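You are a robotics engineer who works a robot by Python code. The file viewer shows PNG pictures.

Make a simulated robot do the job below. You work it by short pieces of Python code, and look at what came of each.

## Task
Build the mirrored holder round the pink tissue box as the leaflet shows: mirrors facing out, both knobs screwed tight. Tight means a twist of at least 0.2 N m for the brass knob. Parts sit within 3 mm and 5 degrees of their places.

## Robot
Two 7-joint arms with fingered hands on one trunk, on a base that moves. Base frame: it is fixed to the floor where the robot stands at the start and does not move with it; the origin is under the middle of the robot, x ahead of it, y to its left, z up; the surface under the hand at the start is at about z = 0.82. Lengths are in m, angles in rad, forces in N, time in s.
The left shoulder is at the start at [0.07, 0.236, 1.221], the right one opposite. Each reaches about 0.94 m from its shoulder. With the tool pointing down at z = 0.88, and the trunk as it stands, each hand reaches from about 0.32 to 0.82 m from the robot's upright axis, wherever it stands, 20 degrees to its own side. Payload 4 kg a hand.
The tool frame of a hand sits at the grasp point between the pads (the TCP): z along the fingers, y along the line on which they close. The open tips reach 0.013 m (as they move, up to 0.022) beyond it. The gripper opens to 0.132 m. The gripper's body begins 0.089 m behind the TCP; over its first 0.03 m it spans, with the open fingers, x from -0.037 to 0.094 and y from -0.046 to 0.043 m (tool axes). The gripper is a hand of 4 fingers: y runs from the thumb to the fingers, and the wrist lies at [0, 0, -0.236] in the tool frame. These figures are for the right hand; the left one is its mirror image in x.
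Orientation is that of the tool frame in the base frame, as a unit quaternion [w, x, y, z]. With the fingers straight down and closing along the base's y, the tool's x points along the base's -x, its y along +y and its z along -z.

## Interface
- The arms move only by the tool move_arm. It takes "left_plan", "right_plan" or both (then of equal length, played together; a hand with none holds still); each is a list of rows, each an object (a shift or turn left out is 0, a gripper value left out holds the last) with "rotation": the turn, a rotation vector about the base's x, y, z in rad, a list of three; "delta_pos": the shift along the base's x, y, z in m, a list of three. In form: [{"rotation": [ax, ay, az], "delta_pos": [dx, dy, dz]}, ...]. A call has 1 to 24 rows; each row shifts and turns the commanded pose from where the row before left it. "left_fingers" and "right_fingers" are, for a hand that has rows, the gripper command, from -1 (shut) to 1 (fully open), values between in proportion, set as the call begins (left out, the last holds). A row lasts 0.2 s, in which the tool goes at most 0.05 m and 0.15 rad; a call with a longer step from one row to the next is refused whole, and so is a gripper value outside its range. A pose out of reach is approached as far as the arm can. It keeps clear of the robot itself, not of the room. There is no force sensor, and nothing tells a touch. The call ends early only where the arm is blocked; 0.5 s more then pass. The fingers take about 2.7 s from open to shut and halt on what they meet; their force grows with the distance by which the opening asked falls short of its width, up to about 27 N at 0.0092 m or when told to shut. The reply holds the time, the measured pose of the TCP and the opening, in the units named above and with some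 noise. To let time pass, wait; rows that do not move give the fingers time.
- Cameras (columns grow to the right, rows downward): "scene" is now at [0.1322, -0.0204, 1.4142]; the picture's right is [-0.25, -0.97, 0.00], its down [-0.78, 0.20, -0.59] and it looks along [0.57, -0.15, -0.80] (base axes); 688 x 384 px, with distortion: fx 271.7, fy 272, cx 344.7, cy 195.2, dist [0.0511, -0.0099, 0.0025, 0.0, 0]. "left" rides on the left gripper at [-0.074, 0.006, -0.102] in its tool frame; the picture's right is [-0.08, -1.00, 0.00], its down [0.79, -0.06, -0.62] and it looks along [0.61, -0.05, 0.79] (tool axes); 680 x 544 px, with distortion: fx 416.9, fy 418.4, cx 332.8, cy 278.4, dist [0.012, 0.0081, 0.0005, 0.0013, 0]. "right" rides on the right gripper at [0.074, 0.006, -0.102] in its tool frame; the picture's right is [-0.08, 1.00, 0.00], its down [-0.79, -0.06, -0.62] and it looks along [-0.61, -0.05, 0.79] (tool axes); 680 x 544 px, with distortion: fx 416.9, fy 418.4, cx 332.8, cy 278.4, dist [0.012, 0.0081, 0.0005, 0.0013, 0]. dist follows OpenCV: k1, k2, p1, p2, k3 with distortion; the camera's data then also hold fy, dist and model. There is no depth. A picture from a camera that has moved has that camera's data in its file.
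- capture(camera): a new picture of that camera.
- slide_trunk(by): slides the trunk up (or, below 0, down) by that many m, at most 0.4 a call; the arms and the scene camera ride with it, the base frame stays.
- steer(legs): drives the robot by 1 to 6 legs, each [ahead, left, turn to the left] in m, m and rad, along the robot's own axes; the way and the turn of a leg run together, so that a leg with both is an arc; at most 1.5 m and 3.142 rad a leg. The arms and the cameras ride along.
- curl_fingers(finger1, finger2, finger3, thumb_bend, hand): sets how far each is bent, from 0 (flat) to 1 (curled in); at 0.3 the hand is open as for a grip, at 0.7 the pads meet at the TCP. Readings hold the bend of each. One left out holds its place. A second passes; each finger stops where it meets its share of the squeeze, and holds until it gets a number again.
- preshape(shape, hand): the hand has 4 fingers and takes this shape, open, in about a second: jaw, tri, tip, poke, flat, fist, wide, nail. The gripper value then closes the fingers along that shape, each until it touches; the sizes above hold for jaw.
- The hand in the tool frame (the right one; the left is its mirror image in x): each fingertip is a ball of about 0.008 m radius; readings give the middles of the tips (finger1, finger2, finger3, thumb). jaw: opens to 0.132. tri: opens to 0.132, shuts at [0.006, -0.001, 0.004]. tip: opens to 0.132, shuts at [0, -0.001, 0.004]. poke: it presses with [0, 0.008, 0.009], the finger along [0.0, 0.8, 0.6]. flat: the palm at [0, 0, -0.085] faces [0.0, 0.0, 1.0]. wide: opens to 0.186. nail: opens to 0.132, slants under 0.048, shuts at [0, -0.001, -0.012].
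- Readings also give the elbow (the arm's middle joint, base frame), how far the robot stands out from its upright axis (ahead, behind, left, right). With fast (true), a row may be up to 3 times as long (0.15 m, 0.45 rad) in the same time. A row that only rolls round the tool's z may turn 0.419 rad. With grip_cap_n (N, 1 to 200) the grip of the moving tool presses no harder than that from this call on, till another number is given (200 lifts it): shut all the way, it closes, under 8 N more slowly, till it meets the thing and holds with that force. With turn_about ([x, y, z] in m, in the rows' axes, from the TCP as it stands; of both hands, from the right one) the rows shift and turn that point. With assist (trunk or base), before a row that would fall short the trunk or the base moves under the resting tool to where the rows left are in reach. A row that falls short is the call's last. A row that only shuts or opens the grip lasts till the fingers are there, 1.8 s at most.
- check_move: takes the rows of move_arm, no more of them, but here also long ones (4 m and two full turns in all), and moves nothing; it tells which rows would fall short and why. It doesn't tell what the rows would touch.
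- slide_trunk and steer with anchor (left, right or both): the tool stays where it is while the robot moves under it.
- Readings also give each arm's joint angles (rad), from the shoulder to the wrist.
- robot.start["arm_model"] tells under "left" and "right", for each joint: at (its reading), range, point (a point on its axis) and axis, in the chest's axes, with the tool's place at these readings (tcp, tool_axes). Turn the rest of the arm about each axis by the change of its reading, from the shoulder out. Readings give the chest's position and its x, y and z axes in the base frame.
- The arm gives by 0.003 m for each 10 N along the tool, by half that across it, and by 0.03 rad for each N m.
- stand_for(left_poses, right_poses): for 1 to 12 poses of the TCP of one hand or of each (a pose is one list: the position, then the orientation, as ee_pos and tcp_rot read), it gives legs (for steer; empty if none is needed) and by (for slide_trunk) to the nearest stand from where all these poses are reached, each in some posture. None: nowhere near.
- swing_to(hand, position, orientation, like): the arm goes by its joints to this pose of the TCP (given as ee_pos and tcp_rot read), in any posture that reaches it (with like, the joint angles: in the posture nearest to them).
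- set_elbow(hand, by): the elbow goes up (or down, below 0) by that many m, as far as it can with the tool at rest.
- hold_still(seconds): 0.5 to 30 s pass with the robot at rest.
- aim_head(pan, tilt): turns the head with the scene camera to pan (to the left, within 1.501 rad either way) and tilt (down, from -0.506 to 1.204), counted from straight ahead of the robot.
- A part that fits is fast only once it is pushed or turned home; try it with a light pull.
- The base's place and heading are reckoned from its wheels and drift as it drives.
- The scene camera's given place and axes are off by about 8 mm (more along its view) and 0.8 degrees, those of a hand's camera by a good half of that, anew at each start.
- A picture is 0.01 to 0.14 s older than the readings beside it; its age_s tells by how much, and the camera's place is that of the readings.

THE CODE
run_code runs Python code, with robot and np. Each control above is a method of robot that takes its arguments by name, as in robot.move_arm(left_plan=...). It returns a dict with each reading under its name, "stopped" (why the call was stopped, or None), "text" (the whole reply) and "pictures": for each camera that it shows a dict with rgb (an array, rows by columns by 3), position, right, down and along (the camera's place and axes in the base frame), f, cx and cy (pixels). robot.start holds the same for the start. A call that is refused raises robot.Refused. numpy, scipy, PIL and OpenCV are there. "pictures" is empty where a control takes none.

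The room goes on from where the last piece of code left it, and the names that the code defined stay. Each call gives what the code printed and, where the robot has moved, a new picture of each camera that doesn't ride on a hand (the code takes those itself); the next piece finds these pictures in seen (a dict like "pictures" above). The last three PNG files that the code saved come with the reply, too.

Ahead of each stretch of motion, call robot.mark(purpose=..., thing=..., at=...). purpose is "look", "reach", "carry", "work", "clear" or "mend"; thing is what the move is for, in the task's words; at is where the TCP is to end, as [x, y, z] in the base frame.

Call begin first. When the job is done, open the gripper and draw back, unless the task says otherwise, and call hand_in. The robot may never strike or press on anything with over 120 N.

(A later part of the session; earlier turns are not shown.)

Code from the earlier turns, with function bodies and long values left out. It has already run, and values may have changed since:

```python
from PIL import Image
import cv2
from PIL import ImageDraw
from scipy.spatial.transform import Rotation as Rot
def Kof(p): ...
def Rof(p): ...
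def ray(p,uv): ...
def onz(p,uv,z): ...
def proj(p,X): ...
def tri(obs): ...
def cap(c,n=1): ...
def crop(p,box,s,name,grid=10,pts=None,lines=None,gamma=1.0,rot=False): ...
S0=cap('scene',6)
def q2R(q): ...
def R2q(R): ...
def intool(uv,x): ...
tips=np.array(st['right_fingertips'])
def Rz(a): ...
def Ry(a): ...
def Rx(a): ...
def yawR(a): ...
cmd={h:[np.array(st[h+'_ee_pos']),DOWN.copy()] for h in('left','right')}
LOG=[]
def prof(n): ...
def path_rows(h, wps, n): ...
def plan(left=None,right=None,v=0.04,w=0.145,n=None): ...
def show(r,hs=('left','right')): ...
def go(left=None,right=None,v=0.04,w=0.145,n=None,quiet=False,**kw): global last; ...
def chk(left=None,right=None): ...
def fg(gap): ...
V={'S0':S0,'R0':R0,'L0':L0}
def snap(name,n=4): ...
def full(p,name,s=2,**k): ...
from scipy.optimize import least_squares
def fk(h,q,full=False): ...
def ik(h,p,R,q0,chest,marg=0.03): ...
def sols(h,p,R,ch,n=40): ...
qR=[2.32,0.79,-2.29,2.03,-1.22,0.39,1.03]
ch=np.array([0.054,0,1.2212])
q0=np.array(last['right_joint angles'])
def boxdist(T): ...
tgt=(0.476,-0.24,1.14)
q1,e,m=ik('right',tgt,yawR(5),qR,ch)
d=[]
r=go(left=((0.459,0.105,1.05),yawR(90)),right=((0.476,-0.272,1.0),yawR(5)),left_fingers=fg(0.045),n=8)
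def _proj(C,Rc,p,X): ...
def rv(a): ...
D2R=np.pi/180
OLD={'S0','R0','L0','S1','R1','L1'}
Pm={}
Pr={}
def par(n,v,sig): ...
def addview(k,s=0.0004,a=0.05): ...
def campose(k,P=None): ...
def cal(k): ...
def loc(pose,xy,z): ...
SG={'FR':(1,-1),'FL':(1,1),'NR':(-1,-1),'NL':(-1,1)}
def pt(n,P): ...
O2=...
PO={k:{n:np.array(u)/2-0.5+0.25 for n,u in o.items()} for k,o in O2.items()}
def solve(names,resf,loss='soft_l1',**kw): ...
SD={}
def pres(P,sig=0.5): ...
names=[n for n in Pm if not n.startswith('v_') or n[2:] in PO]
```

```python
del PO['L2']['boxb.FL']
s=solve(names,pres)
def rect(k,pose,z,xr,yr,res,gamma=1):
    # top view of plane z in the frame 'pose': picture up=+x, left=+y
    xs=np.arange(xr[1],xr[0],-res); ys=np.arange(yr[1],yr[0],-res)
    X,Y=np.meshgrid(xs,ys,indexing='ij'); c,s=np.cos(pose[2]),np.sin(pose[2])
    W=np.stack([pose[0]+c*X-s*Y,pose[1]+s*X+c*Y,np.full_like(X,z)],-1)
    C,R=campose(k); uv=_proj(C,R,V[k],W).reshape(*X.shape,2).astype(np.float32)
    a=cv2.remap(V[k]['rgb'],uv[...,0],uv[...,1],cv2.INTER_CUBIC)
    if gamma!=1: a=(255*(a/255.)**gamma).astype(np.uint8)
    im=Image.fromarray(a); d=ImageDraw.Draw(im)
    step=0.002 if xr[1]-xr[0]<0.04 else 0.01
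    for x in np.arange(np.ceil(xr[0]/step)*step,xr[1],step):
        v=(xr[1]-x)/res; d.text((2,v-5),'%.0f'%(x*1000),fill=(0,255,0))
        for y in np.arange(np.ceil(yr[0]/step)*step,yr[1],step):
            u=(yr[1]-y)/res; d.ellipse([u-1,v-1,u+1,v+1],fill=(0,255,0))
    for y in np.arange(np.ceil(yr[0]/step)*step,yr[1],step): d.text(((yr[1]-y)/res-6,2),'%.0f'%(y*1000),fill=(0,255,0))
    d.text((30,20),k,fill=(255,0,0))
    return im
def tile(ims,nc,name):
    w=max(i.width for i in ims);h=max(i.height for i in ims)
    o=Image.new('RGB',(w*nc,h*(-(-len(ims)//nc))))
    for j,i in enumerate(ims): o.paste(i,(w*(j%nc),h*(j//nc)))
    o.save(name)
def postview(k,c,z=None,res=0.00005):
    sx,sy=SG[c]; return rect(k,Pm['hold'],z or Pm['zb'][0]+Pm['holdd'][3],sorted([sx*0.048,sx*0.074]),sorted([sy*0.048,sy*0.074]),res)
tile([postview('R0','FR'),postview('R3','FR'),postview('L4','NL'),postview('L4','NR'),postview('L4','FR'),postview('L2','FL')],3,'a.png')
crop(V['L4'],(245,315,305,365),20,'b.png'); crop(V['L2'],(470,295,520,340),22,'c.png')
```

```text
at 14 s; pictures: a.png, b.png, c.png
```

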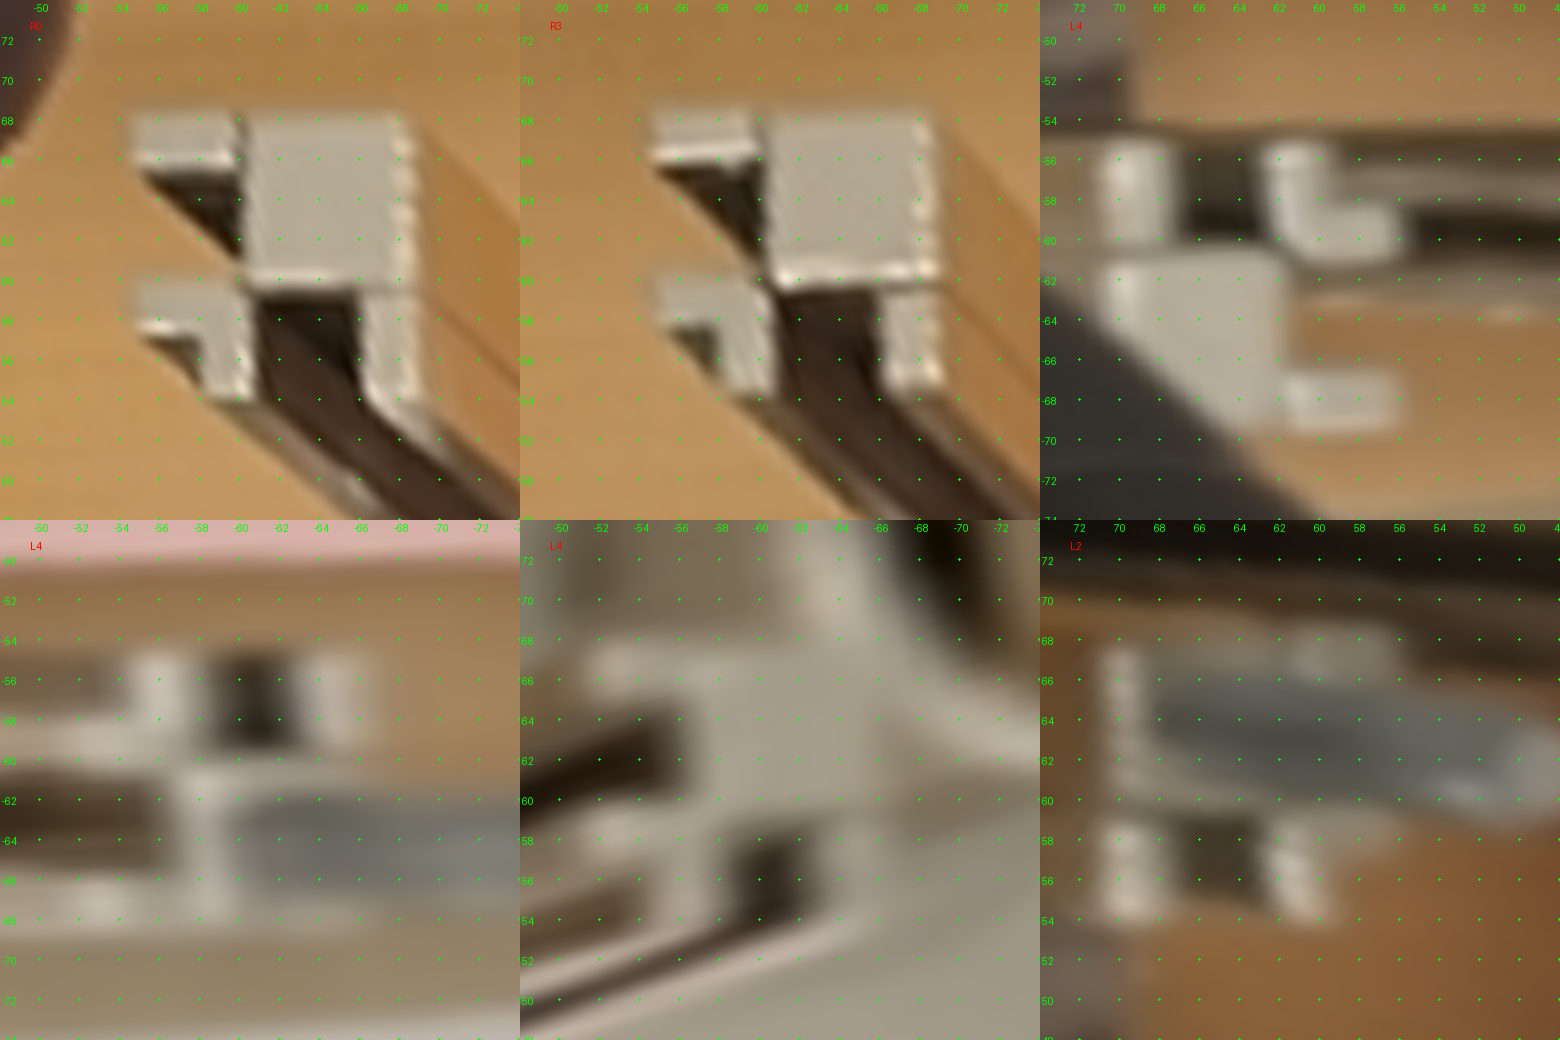

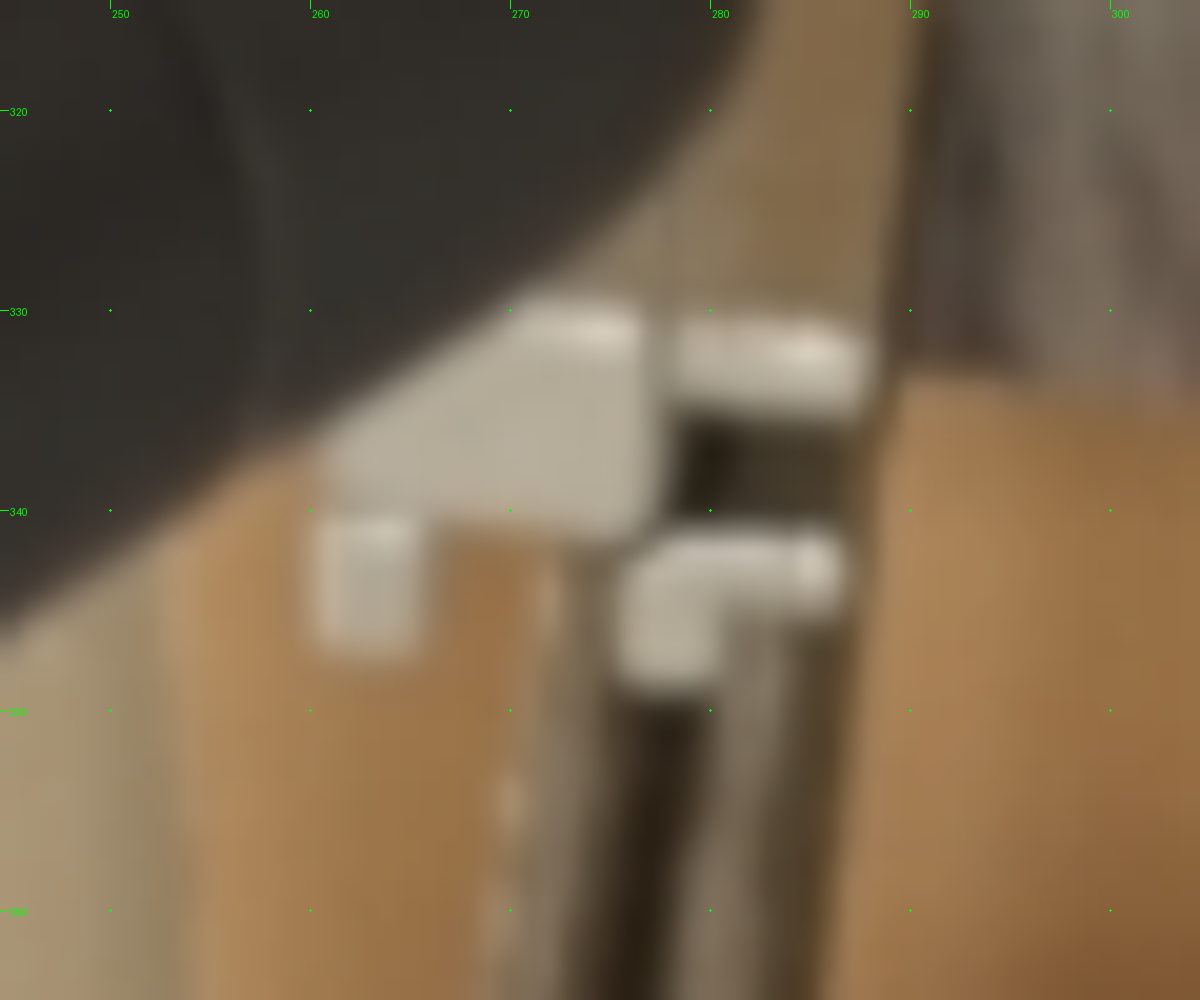

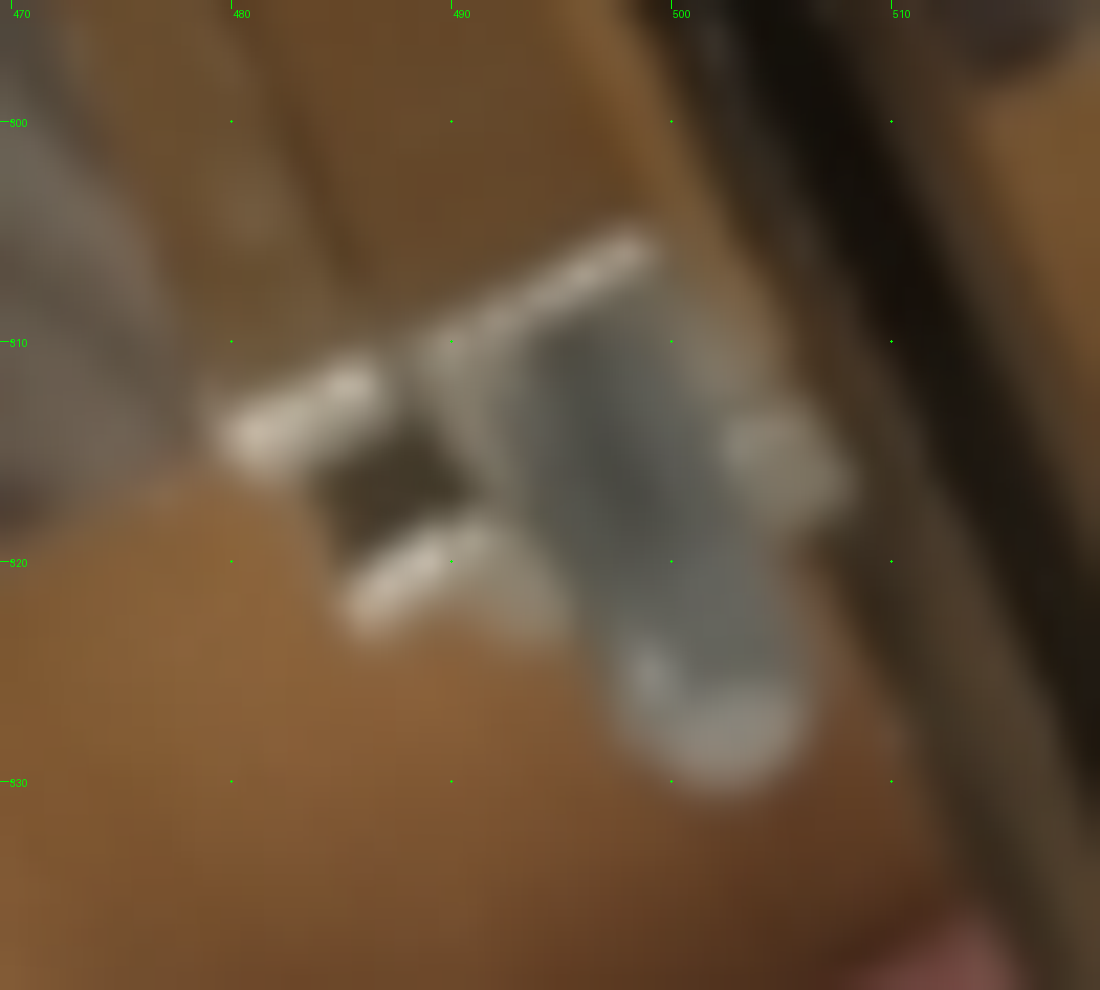

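```python
from scipy import ndimage as ndi
def postrects(): return [(60,68.5,60,68.5),(66,68.5,54.5,60),(54.5,60,66,68.5),(57.7,60.2,54.5,60.2),(54.5,60.2,57.7,60.2)]
def postpolys(c,P=None,z=None):
    P=P or Pm; sx,sy=SG[c]; z=z or P['zb'][0]+P['holdd'][3]; o=P['holdd'][2]-0.0685
    return [np.array([loc(P['hold'],(sx*(x/1000+o),sy*(y/1000+o)),z) for x,y in[(a,c_),(b,c_),(b,d),(a,d),(a,c_)]]) for a,b,c_,d in postrects()]
def sample(img,uv): 
    sh=uv.shape[:-1]; u=uv.reshape(-1,2)
    return np.stack([ndi.map_coordinates(img[...,i],[u[:,1],u[:,0]],order=3,mode='nearest') for i in range(3)],-1).reshape(*sh,3)
def postmatch(k,c,rng_=4.0,blur=0.45):
    sx,sy=SG[c]; res=0.1; z=Pm['zb'][0]+Pm['holdd'][3]; o=Pm['holdd'][2]*1000-68.5
    g=np.arange(52-rng_,71+rng_,res); X,Y=np.meshgrid(g,g,indexing='ij')
    H=Pm['hold']; cs,sn=np.cos(H[2]),np.sin(H[2]); x=sx*(X+o)/1000;y=sy*(Y+o)/1000
    W=np.stack([H[0]+cs*x-sn*y,H[1]+sn*x+cs*y,np.full_like(x,z)],-1)
    C,R=campose(k); uv=_proj(C,R,V[k],W).reshape(*X.shape,2).astype(np.float32)
    a=cv2.remap(V[k]['rgb'],uv[...,0],uv[...,1],cv2.INTER_CUBIC).astype(np.float32)
    n=int(round(rng_/res)); Xs,Ys=X[n:-n,n:-n],Y[n:-n,n:-n]
    T=np.zeros_like(Xs)
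    for a0,a1,b0,b1 in postrects(): T[(Xs>=a0)&(Xs<a1)&(Ys>=b0)&(Ys<b1)]=1
    M=ndi.binary_dilation(T>0,iterations=14)
    if c in('NR','FL'):
        s0=loc(H,np.array(SG[c])*0.0643,z); d=s0-C; d=d/abs(d[2]); dl=np.array([sx*(cs*d[0]+sn*d[1]),sy*(-sn*d[0]+cs*d[1])])
        for hh in np.linspace(0,13,20): M&=np.hypot(Xs-64.3-dl[0]*hh,Ys-64.3-dl[1]*hh)>3.8
    Tb=ndi.gaussian_filter(T,blur/res)
    f=a[...,2]; top=np.percentile(f[n:-n,n:-n][T>0],70); f=np.minimum(f,top)
    w=M.astype(np.float32); Tz=((Tb-(Tb*w).sum()/w.sum())*w).astype(np.float32)
    cc=lambda A,B:cv2.matchTemplate(A,B,cv2.TM_CCORR)
    sc=cc(f,Tz)/np.sqrt(np.maximum(cc(f*f,w)-cc(f,w)**2/w.sum(),1)*(Tz**2).sum())
    i,j=np.unravel_index(sc.argmax(),sc.shape); dx,dy=(i-n)*res,(j-n)*res
    Xw=loc(H,(sx*(63.1+o+dx)/1000,sy*(63.1+o+dy)/1000),z)
    return _proj(C,R,V[k],Xw)[0],(round(sx*dx,1),round(sy*dy,1)),sc.max()
_pt0=pt
def pt(n,P):
    a,b=n.split('.')
    if a=='pc': return loc(P['hold'],np.array(SG[b])*(P['holdd'][2]-0.0054),P['zb'][0]+P['holdd'][3])
    return _pt0(n,P)
def postpic(k,c,s=16,hw=16,uv=None):
    p=cal(k); c0=proj(p,pt('pc.'+c,Pm)); sh=0 if uv is None else uv-c0; u,v=np.round(c0+sh).astype(int)
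    im=crop(p,(u-hw,v-hw,u+hw,v+hw),s,'tmp.jpg',grid=0,lines=[proj(p,q)+sh for q in postpolys(c)])
    ImageDraw.Draw(im).text((4,4),k+' '+c,fill=(255,0,0)); return im
ims=[];PM={}
for k,c in [('R0','FR'),('R3','FR'),('L4','NL'),('L4','NR'),('L4','FR'),('L2','FL'),('L2','NR'),('L2','NL'),('L1','NR'),('L1','NL')]:
    uv,d,sc=postmatch(k,c); print(k,c,uv,d,round(sc,2)); ims.append(postpic(k,c,12,16,uv)); PM[k,c]=uv
tile(ims,4,'a.png')
```

```text
R0 FR [544.6533 197.3231] (np.float64(0.0), np.float64(-0.6)) 0.86
R3 FR [501.8189 209.1428] (np.float64(0.3), np.float64(-0.6)) 0.87
L4 NL [271.3377 336.9334] (np.float64(-0.8), np.float64(2.1)) 0.74
L4 NR [262.5052 456.747 ] (np.float64(-0.4), np.float64(2.4)) 0.68
L4 FR [430.2834 469.9037] (np.float64(-0.5), np.float64(2.5)) 0.72
L2 FL [494.526  313.0633] (np.float64(-0.4), np.float64(2.4)) 0.73
L2 NR [423.155  451.8225] (np.float64(0.2), np.float64(2.0)) 0.33
L2 NL [343.0448 383.3345] (np.float64(-0.9), np.float64(2.3)) 0.2
L1 NR [472.2676 431.1473] (np.float64(0.1), np.float64(1.9)) 0.47
L1 NL [396.7687 354.1094] (np.float64(-0.8), np.float64(2.1)) 0.46
at 14 s; pictures: a.png
```

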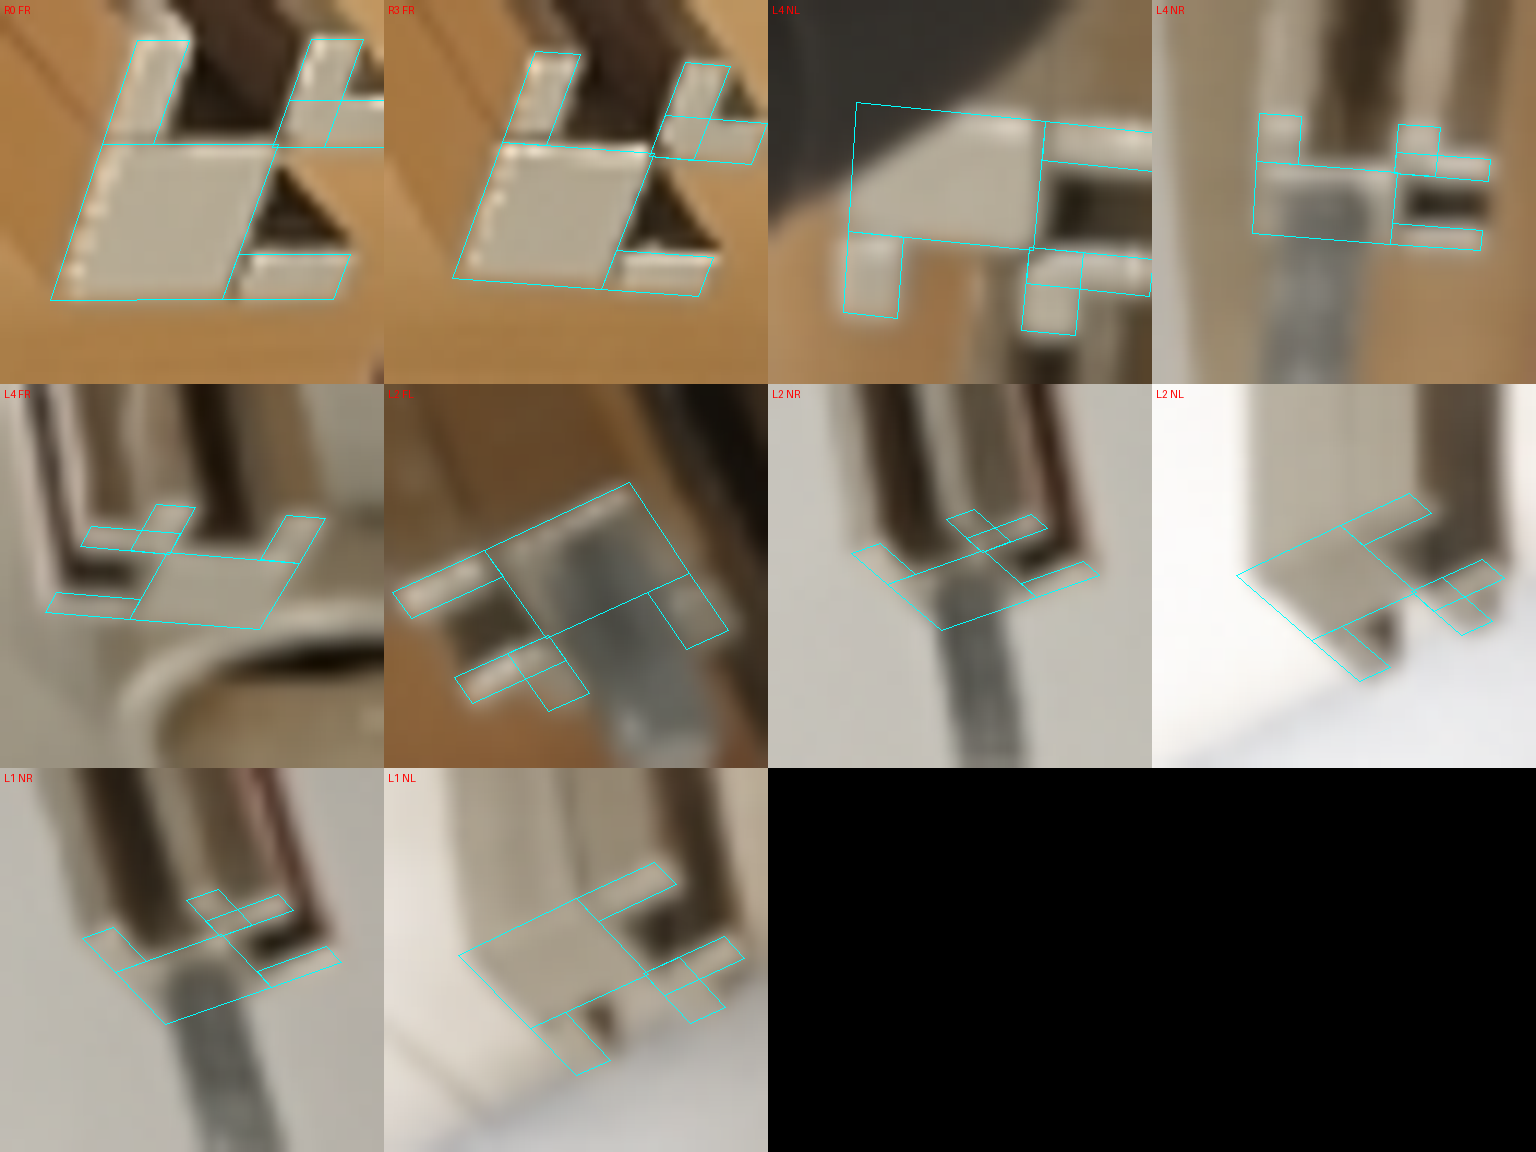

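```python
for (k,c),uv in PM.items(): PO[k]['pc.'+c]=uv
for k in ('R0','R3'): PO[k].pop('post.FR',None)
s=solve(names,pres)
def polymask(polys,shape=(544,680)):
    m=np.zeros(shape,np.uint8)
    for q in polys: cv2.fillPoly(m,[(np.array(q)/2).astype(np.int32)],1)
    m[:3,255:355]=1
    return ndi.binary_dilation(m,iterations=5)
mRo=polymask([[(0,690),(50,560),(120,480),(190,450),(265,490),(270,700),(300,830),(380,1088),(0,1088)],[(1360,270),(1240,222),(1155,290),(1170,390),(1110,440),(1075,560),(1100,830),(1020,1088),(1360,1088)]])
mLo=polymask([[(0,360),(100,300),(170,280),(238,340),(225,430),(275,480),(305,600),(300,830),(390,1088),(0,1088)],[(1360,720),(1330,600),(1250,505),(1170,488),(1102,540),(1105,700),(1090,860),(1035,1088),(1360,1088)]])
mL4=polymask([[(0,560),(20,520),(200,450),(290,350),(520,305),(572,370),(572,630),(470,720),(370,870),(415,1088),(0,1088)],[(1360,770),(1240,685),(1190,680),(1100,580),(990,510),(930,472),(855,520),(915,690),(1085,830),(1035,1088),(1360,1088)],[(575,995),(735,995),(735,1088),(575,1088)]])
for k in V:
    if k[0]=='R': V[k]['mask']=mRo
    if k[0]=='L': V[k]['mask']=mL4 if k=='L4' else mLo
def smask(k):
    m=np.zeros((384,688),np.uint8); p=cal(k)
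    for h in('left','right'):
        rd=V[k]['rd']; R=q2R(rd[h+'_tcp_rot']); t=np.array(rd[h+'_ee_pos']); sg=1 if h=='right' else -1
        tp=np.array(rd[h+'_fingertips'])
        Q=np.r_[tp+[0,0,0.012],tp+[0.015,0.015,0],tp-[0.015,0.015,0],tp+[0.015,-0.015,0],tp-[0.015,-0.015,0],[[a*0.045,b*0.06,z] for a in(-1,1) for b in(-1,1) for z in(-0.05,-0.2)],[[sg*0.1,b*0.025,z] for b in(-1,1) for z in(-0.085,-0.13)]]
        cv2.fillConvexPoly(m,cv2.convexHull(proj(p,Q@R.T+t).astype(np.int32)),1)
    return ndi.binary_dilation(m,iterations=2)
for k in V:
    if k[0]=='S': V[k]['mask']=smask(k)
def solids(P):
    zb=P['zb'][0]; out={}
    def B(pose,x0,x1,y0,y1,z0,z1): return (np.array([pose[0],pose[1],0]),rv([0,0,pose[2]]),np.array([x0,y0,z0]),np.array([x1,y1,z1]))
    b=P['boxd']; out['box']=B(P['box'],-b[0]/2,b[0]/2,-b[1]/2,b[1]/2,zb,zb+b[2])
    d=P['holdd']; out['base']=B(P['hold'],-d[0],d[0],-d[0],d[0],zb,zb+d[1])
    for c,(sx,sy) in SG.items(): out['post'+c]=B(P['hold'],*sorted([sx*0.052,sx*0.071]),*sorted([sy*0.052,sy*0.071]),zb+d[1],zb+d[3]+0.012)
    for i in range(1,5): out['M%d'%i]=B(P['M%d'%i],-P['Md'][1],P['Md'][1],-P['Md'][0],P['Md'][0],zb,P['Md'][2])
    out['rack']=B([0.58,0.108,0],-0.135,0.135,-0.056,0.056,zb,zb+0.025)
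    l=P['lidd'][0]; out['lid']=B(P['lid'],-l,l,-l,l,P['lid'][3]-0.003,P['lid'][3])
    out['ring']=B(P['lid'],-.028,.028,-.028,.028,P['lid'][3],P['lid'][3]+0.013)
    return out
def hidden(C,X,sol,skip=(),grow=0.002):
    hid=np.zeros(len(X),bool)
    for n,(o,R,lo,hi) in sol.items():
        g=-0.0004 if n in skip else grow
        c=(C-o)@R; d=(X-o)@R-c; d=np.where(np.abs(d)<1e-9,1e-9,d)
        t0=(lo-g-c)/d; t1=(hi+g-c)/d; a=np.minimum(t0,t1).max(1); b=np.maximum(t0,t1).min(1)
        hid|=(a<b)&(a<0.999)&(b>0)
    return hid
ring=['FR','FL','NL','NR']
EDG=[]
for i in range(4):
    a,b=ring[i],ring[(i+1)%4]
    EDG+=[('boxt.'+a,'boxt.'+b,'box'),('boxt.'+a,'boxb.'+a,'box'),('boxb.'+a,'boxb.'+b,'box'),('base.'+a,'base.'+b,'base'),('lid.'+a,'lid.'+b,'lid')]
    for j in range(1,5): EDG.append(('M%d.'%j+a,'M%d.'%j+b,'M%d'%j))
def linimg(k):
    if 'lin' not in V[k]: V[k]['lin']=[ndi.spline_filter((V[k]['rgb'][...,i]/255.)**LG,3) for i in range(3)]
    return V[k]['lin']
LG=1.6
def samp(k,uv):
    u=uv.reshape(-1,2); return np.stack([ndi.map_coordinates(c,[u[:,1],u[:,0]],order=3,prefilter=False,mode='nearest') for c in linimg(k)],-1).reshape(*uv.shape[:-1],3)
def findedge(k,uv,nrm,w=1.5,thr=0.025):
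    ts=np.arange(-w-0.75,w+0.76,0.125); tg=np.c_[-nrm[:,1],nrm[:,0]]
    I=np.mean([samp(k,uv[:,None]+ts[None,:,None]*nrm[:,None]+a*tg[:,None]) for a in(-2,-1,0,1,2)],0)
    g=np.linalg.norm(I[:,12:]-I[:,:-12],axis=2)/1.5; tt=ts[6:-6]
    j=g.argmax(1); ok=(j>0)&(j<len(tt)-1)&(g.max(1)>thr)
    j=np.clip(j,1,len(tt)-2); i=np.arange(len(j)); a,b,c=g[i,j-1],g[i,j],g[i,j+1]
    return tt[j]+0.125*0.5*(a-c)/np.minimum(a-2*b+c,-1e-9),ok
def measure(k,edges,w=1.5,step=7,sol=None):
    C,R=campose(k); p=V[k]; sol=solids(Pm) if sol is None else sol; out=[]; H,W=p['rgb'].shape[:2]
    for a,b,own in edges:
        if own[0]=='M' and k[0]=='S': continue
        A,B=pt(a,Pm),pt(b,Pm)
        if min((A-C)@R[:,2],(B-C)@R[:,2])<0.03: continue
        L=np.linalg.norm(np.diff(_proj(C,R,p,[A,B]),axis=0)); n=int(min(L,500)/step)
        if n<1: continue
        u=(np.arange(n)+0.5)/n; X=A+u[:,None]*(B-A); uv=_proj(C,R,p,X); t=_proj(C,R,p,X+1e-3*(B-A))-uv; t/=np.linalg.norm(t,axis=1)[:,None]; nr=np.c_[-t[:,1],t[:,0]]
        ok=(uv[:,0]>5)&(uv[:,0]<W-6)&(uv[:,1]>5)&(uv[:,1]<H-6)&~hidden(C,X,sol,(own,))
        if 'mask' in p: ok[ok]&=~p['mask'][uv[ok,1].astype(int),uv[ok,0].astype(int)]
        if ok.sum()<1: continue
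        d,g=findedge(k,uv[ok],nr[ok],w)
        if g.sum()<max(1,0.5*ok.sum()): continue
        out.append((a,b,u[ok][g],(uv[ok]+d[:,None]*nr[ok])[g],nr[ok][g]))
    return out
def eres1(k,E,P):
    C,R=campose(k,P); cache={}
    def g(n):
        if n not in cache: cache[n]=pt(n,P)
        return cache[n]
    X=np.concatenate([g(a)+u[:,None]*(g(b)-g(a)) for a,b,u,_,_ in E])
    return ((_proj(C,R,V[k],X)-np.concatenate([e[3] for e in E]))*np.concatenate([e[4] for e in E])).sum(1)
EO={}
def allres(P):
    out=[]
    for k,o in PO.items():
        C,R=campose(k,P); sg=np.array([0.3 if n.startswith('pc') else 0.9 for n in o])[:,None]
        out.append(((_proj(C,R,V[k],[pt(n,P) for n in o])-np.array(list(o.values())))/sg).ravel())
    for k,E in EO.items():
        if E: out.append(eres1(k,E,P)/np.concatenate([np.full(len(e[2]),0.3*np.sqrt(max(len(e[2])/2.5,1))) for e in E]))
    return np.concatenate(out)
names=list(Pm)
for w in (2.0,1.3):
    for k in V: EO[k]=measure(k,EDG,w)
    s=solve(names,allres,max_nfev=12)
for n in names: print(n,np.round(Pm[n]*1000,1),'+-',np.round(SD[n]*1000,1))
for k,E in EO.items(): print(k,len(E),'rms %.2f'%np.sqrt((eres1(k,E,Pm)**2).mean()),[(e[0],e[1],round(eres1(k,[e],Pm).mean(),1)) for e in E if abs(eres1(k,[e],Pm).mean())>0.5])
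```

```text
m_scene [-2.8 -1.  -1.5 -1.2  7.   8. ] +- [1.5 1.6 2.  1.4 2.2 2.6]
m_left [-4.1 -1.9 -0.8 -3.5 -3.4  3.5] +- [0.6 1.3 1.6 0.8 2.  2.5]
m_right [ 2.2  4.9  3.6 -4.6 -2.4 -3.8] +- [1.3 1.6 1.8 0.7 2.1 2.5]
old [0.1 0.2 1.3] +- [0.4 0.4 0.7]
v_S0 [ 0.  -0.1  0.  -0.1 -0.1 -0. ] +- [0.4 0.4 0.4 0.7 0.7 0.7]
v_R0 [ 0.4 -1.   0.7 -1.8 -1.3 -1.1] +- [0.3 0.3 0.3 0.6 0.7 0.6]
v_L0 [ 0.2 -0.2  0.2 -0.7 -0.  -0.2] +- [0.4 0.4 0.3 0.7 0.8 0.7]
v_L1 [-0.4  0.2  0.  -0.5  1.3  0.2] +- [0.3 0.3 0.3 0.6 0.7 0.6]
v_R1 [-0.2  1.1 -0.1  1.1  0.9  0.9] +- [0.3 0.3 0.2 0.6 0.6 0.6]
v_S1 [ 0.  -0.   0.1 -0.1 -0.4 -0.1] +- [0.4 0.4 0.4 0.7 0.7 0.7]
v_L2 [ 1.2  0.9 -0.9 -1.8  0.2 -1.5] +- [0.5 0.5 0.3 0.8 1.1 0.9]
v_R2 [-0.5 -0.  -0.5  0.   0.1 -0.2] +- [0.4 0.4 0.3 0.8 1.  0.8]
v_S2 [ 0.3  0.  -0.5 -0.1 -0.1  0.4] +- [0.9 0.9 0.9 1.4 1.6 1.4]
v_R3 [-0.6 -0.7 -0.2  0.   0.7 -0.3] +- [0.3 0.3 0.3 0.6 0.7 0.6]
v_S3 [-0.1  0.  -0.1  0.   0.2  0.2] +- [0.4 0.4 0.4 0.7 0.7 0.7]
v_L4 [ 0.1 -0.1 -0.2  1.3  0.3  0.1] +- [0.4 0.4 0.3 0.7 0.7 0.7]
v_R4 [ 0.5  0.6 -0.2  0.5 -0.3  0.7] +- [0.3 0.3 0.3 0.6 0.6 0.6]
v_S4 [-0.   0.1 -0.1  0.2  0.3 -0.2] +- [0.4 0.4 0.4 0.7 0.7 0.7]
zb [835.8] +- [2.3]
box [ 485.7 -272.7   90.7] +- [1.3 1.2 3.2]
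boxd [110.5 110.7 124.2] +- [0.3 0.3 0.4]
hold [485.9 -56.6 -67.5] +- [0.7 0.8 3.2]
holdd [ 76.6  18.4  69.  157.6] +- [0.2 0.2 0.2 0.5]
lid [ 646.2 -399.   -52.1  854.2] +- [1.7 1.6 3.4 2.3]
lidd [74.2 64.8] +- [0.2 0.7]
M1 [463.6 107.9  -3.7   0. ] +- [ 0.6  0.6  3.4 20. ]
M2 [540.7 107.8  -2.7  -0. ] +- [ 0.5  0.5  3.3 20. ]
M3 [622.4 107.3  -0.7  -0. ] +- [ 0.6  0.6  3.4 20. ]
M4 [701.7 108.  -30.8  -0. ] +- [ 2.6  1.7 39.7 20. ]
Md [ 59.1   1.8 985. ] +- [0.2 0.  2.1]
board [ 388.5  187.3  778.4 -465.8] +- [0.9 0.9 2.2 2. ]
stud [64.4 13.8] +- [0.5 0.5]
S0 17 rms 0.27 [('lid.NL', 'lid.NR', np.float64(-0.7))]
R0 10 rms 0.25 []
L0 10 rms 0.34 []
L1 16 rms 0.26 []
R1 11 rms 0.27 []
S1 14 rms 0.24 []
L2 17 rms 0.34 []
R2 9 rms 0.33 []
S2 15 rms 0.22 []
R3 10 rms 0.27 []
S3 16 rms 0.25 [('lid.NL', 'lid.NR', np.float64(-0.7))]
L4 20 rms 0.41 []
R4 13 rms 0.38 []
S4 11 rms 0.16 []
at 14 s; pictures: none, as the robot has not moved
```

```python
for k in V:
    if k[0]!='S' and k[1:]!='2': Pr['v_'+k]=(np.zeros(6),np.array([0.0007]*3+[0.1*D2R]*3))
s=solve(names,allres,max_nfev=12)
for n in names: print(n,np.round(Pm[n]*1000,1))
MR={'right':np.array([[-0.0751,-0.7862,-0.6134],[0.9972,-0.059,-0.0465],[0,-0.6152,0.7884]])}
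MR['left']=np.diag([-1,1,1])@MR['right']@np.diag([-1,1,1])
def orth(M): U,_,Vt=np.linalg.svd(M); return U@Vt
for h in MR:
    MR[h]=orth(np.mean([q2R(p['rd'][h+'_tcp_rot']).T@p['Rn'] for p in V.values() if p['cam']==h],0))
MP={'right':np.array([0.074,0.006,-0.1025]),'left':np.array([-0.074,0.006,-0.1025])}
def camtool(h,P=None):
    m=(P or Pm)['m_'+h]; return MP[h]+MR[h]@m[:3],MR[h]@rv(m[3:])
def toolpose(k,P=None):
    C,R=campose(k,P); c,r=camtool(V[k]['cam'],P); Rt=R@r.T; return C-Rt@c,Rt
def sph(p,X,r):
    d=X-p['position']; d/=np.linalg.norm(d); a=np.cross(d,[0.3,0.5,0.1]); a/=np.linalg.norm(a); b=np.cross(d,a)
    return proj(p,np.array([X+r*(np.cos(t)*a+np.sin(t)*b) for t in np.linspace(0,2*np.pi,40)]))
for h in MR: print(h,camtool(h)[0])
def tipsW(k):
    t,R=toolpose(k); return np.array(V[k]['rd'][V[k]['cam']+'_fingertips'])@R.T+t
print(V['L4']['rd']['left_fingertips'])
for k,f in (('R4','a.png'),('L4','b.png')):
    p=cal(k); L=[sph(p,X,0.008) for X in (tipsW('R4') if k=='R4' else np.r_[tipsW('L4'),tipsW('R4')])]
    full(p,f,lines=L)
p=cal('S4'); crop(p,(160,110,490,260),5,'c.png',grid=0,lines=[sph(p,X,0.008) for X in np.r_[tipsW('L4'),tipsW('R4')]])
```

```text
m_scene [-2.1 -0.6 -2.1 -1.4  7.1  8.4]
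m_left [-4.2 -1.9 -0.6 -3.9 -3.8  4.1]
m_right [ 1.4  4.2  3.2 -4.6 -2.3 -3.2]
old [0.1 0.2 1.3]
v_S0 [-0.  -0.1  0.  -0.  -0.1 -0. ]
v_R0 [ 0.5 -0.9  0.7 -2.  -1.5 -1.3]
v_L0 [ 0.1 -0.3  0.3 -1.1 -0.2 -0.3]
v_L1 [-0.5  0.2  0.  -0.5  1.9  0.4]
v_R1 [-0.   1.2 -0.1  0.8  1.3  1.1]
v_S1 [ 0.   0.   0.1 -0.1 -0.3 -0.1]
v_L2 [ 1.2  0.8 -1.  -1.8  0.3 -1.3]
v_R2 [-0.4 -0.1 -0.6 -0.1 -0.  -0.3]
v_S2 [ 0.4 -0.  -0.5 -0.1 -0.1  0.4]
v_R3 [-0.7 -0.8 -0.2  0.3  0.3 -0.4]
v_S3 [-0.   0.  -0.1 -0.   0.2  0.2]
v_L4 [-0.1 -0.1 -0.1  1.8  0.6  0.1]
v_R4 [ 0.6  0.6 -0.3  0.5 -0.3  0.7]
v_S4 [ 0.   0.  -0.1  0.1  0.2 -0.2]
zb [835.4]
box [ 485.  -273.4   90.3]
boxd [110.6 110.7 124.3]
hold [485.4 -57.  -68. ]
holdd [ 76.7  18.5  69.1 157.8]
lid [ 645.6 -399.9  -52.7  853.8]
lidd [74.3 64.9]
M1 [463.2 107.6  -4.5  -0. ]
M2 [540.4 107.5  -3.4  -0. ]
M3 [622.2 107.   -1.3   0. ]
M4 [701.6 107.5 -31.6   0. ]
Md [ 59.2   1.8 984.7]
board [ 388.   187.1  777.8 -466.8]
stud [64.4 13.8]
right [ 0.0686  0.007  -0.1025]
left [-0.0756  0.0103 -0.1018]
[[-0.0238, 0.0282, 0.0047], [0.0004, 0.0282, 0.0055], [0.0227, 0.0278, 0.0051], [-0.0001, -0.0343, 0.0035]]
at 14 s; pictures: a.png, b.png, c.png
```

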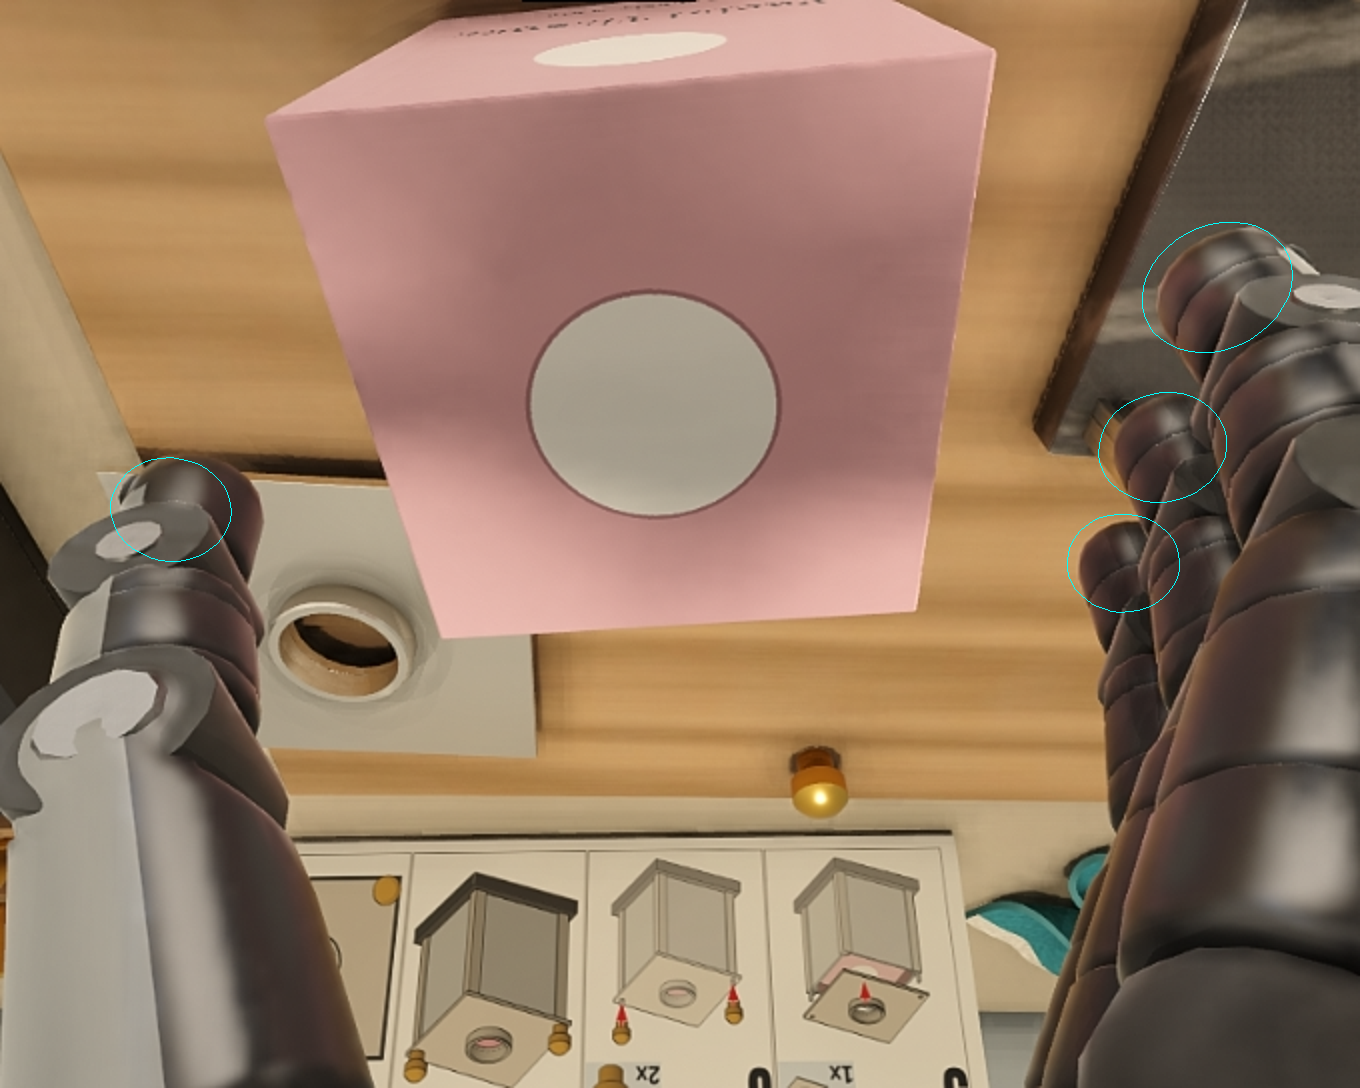

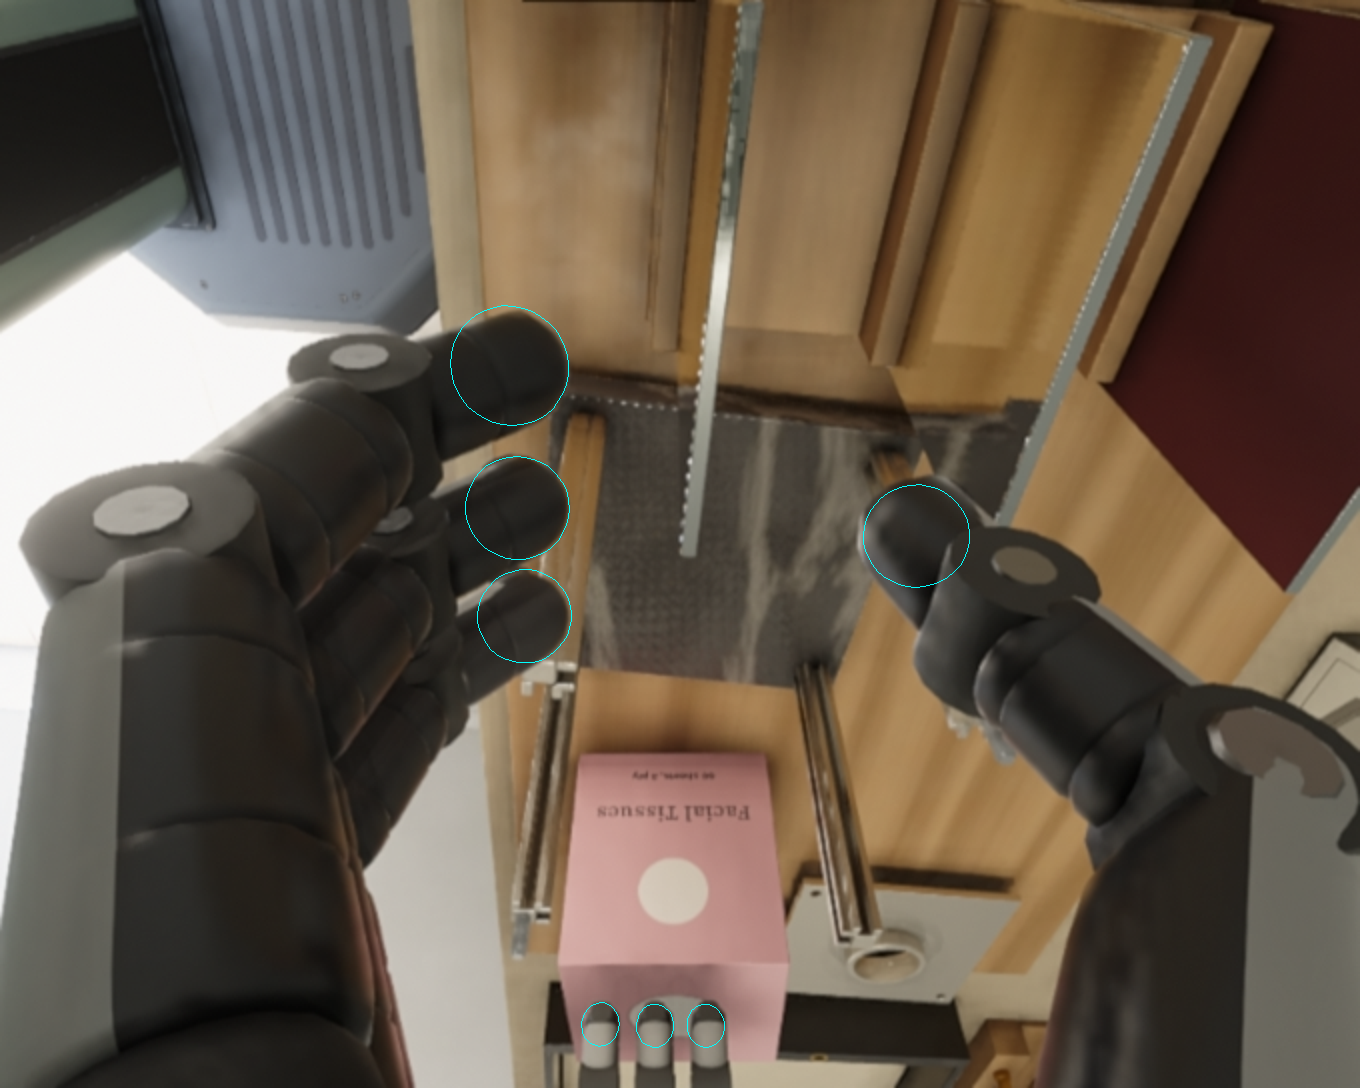

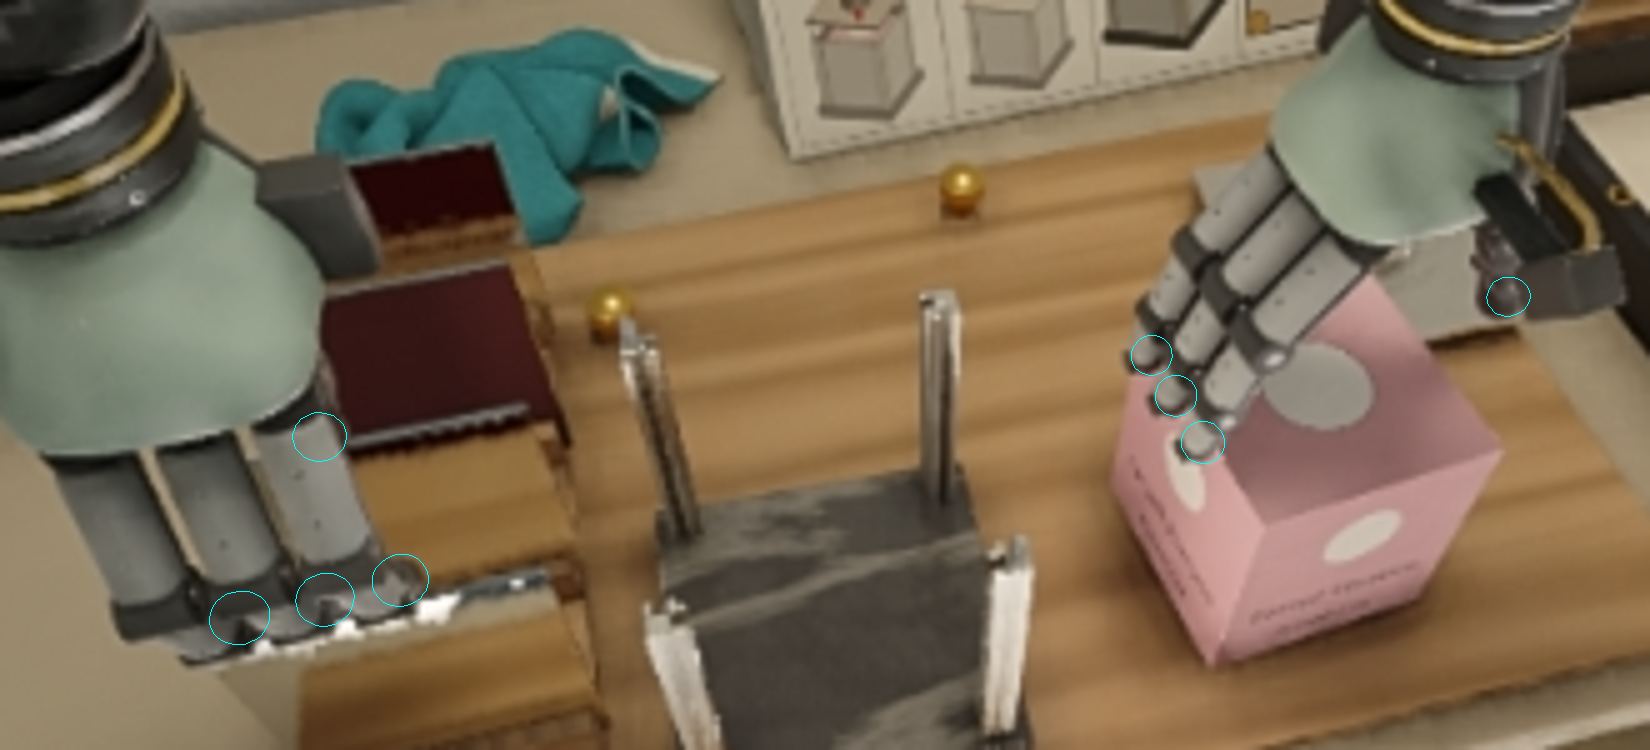

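```python
robot.mark(purpose='reach',thing='pink tissue box',at=[0.485,-0.273,0.946])
r=go(right=[((0.484,-0.273,0.975),yawR(5.2)),((0.485,-0.273,0.946),yawR(5.2))],v=0.02)
r=go(right=tuple(cmd['right']),n=1,right_fingers=-1,grip_cap_n=12)
print(r['right_fingertips'],r['right_bend'])
for k in('R5','L5','S5'): snap(k); addview(k,0.0007,0.1)
full(V['R5'],'a.png'); crop(V['L5'],(230,340,460,544),6,'b.png',grid=0)
```

```text
t 15.2 stopped None
  right [0.4838, -0.2727, 0.9471] err mm [-1.2  0.3  1.1] deg [ 0.11  0.01 -0.16] gap 0.132 q [2.243, 0.888, -2.293, 2.194, -1.196, 0.23, 1.112]
t 16.9 stopped None
  right [0.4838, -0.2728, 0.9473] err mm [-1.2  0.2  1.3] deg [ 0.11  0.01 -0.16] gap 0.1091 q [2.243, 0.89, -2.293, 2.194, -1.196, 0.229, 1.112]
[[0.023, 0.0592, 0.0056], [0.0002, 0.0599, 0.0058], [-0.0226, 0.0609, 0.0045], [-0.0004, -0.0661, 0.0045]] [0.38, 0.38, 0.38, 0.36]
at 17 s; pictures: scene, a.png, b.png
```

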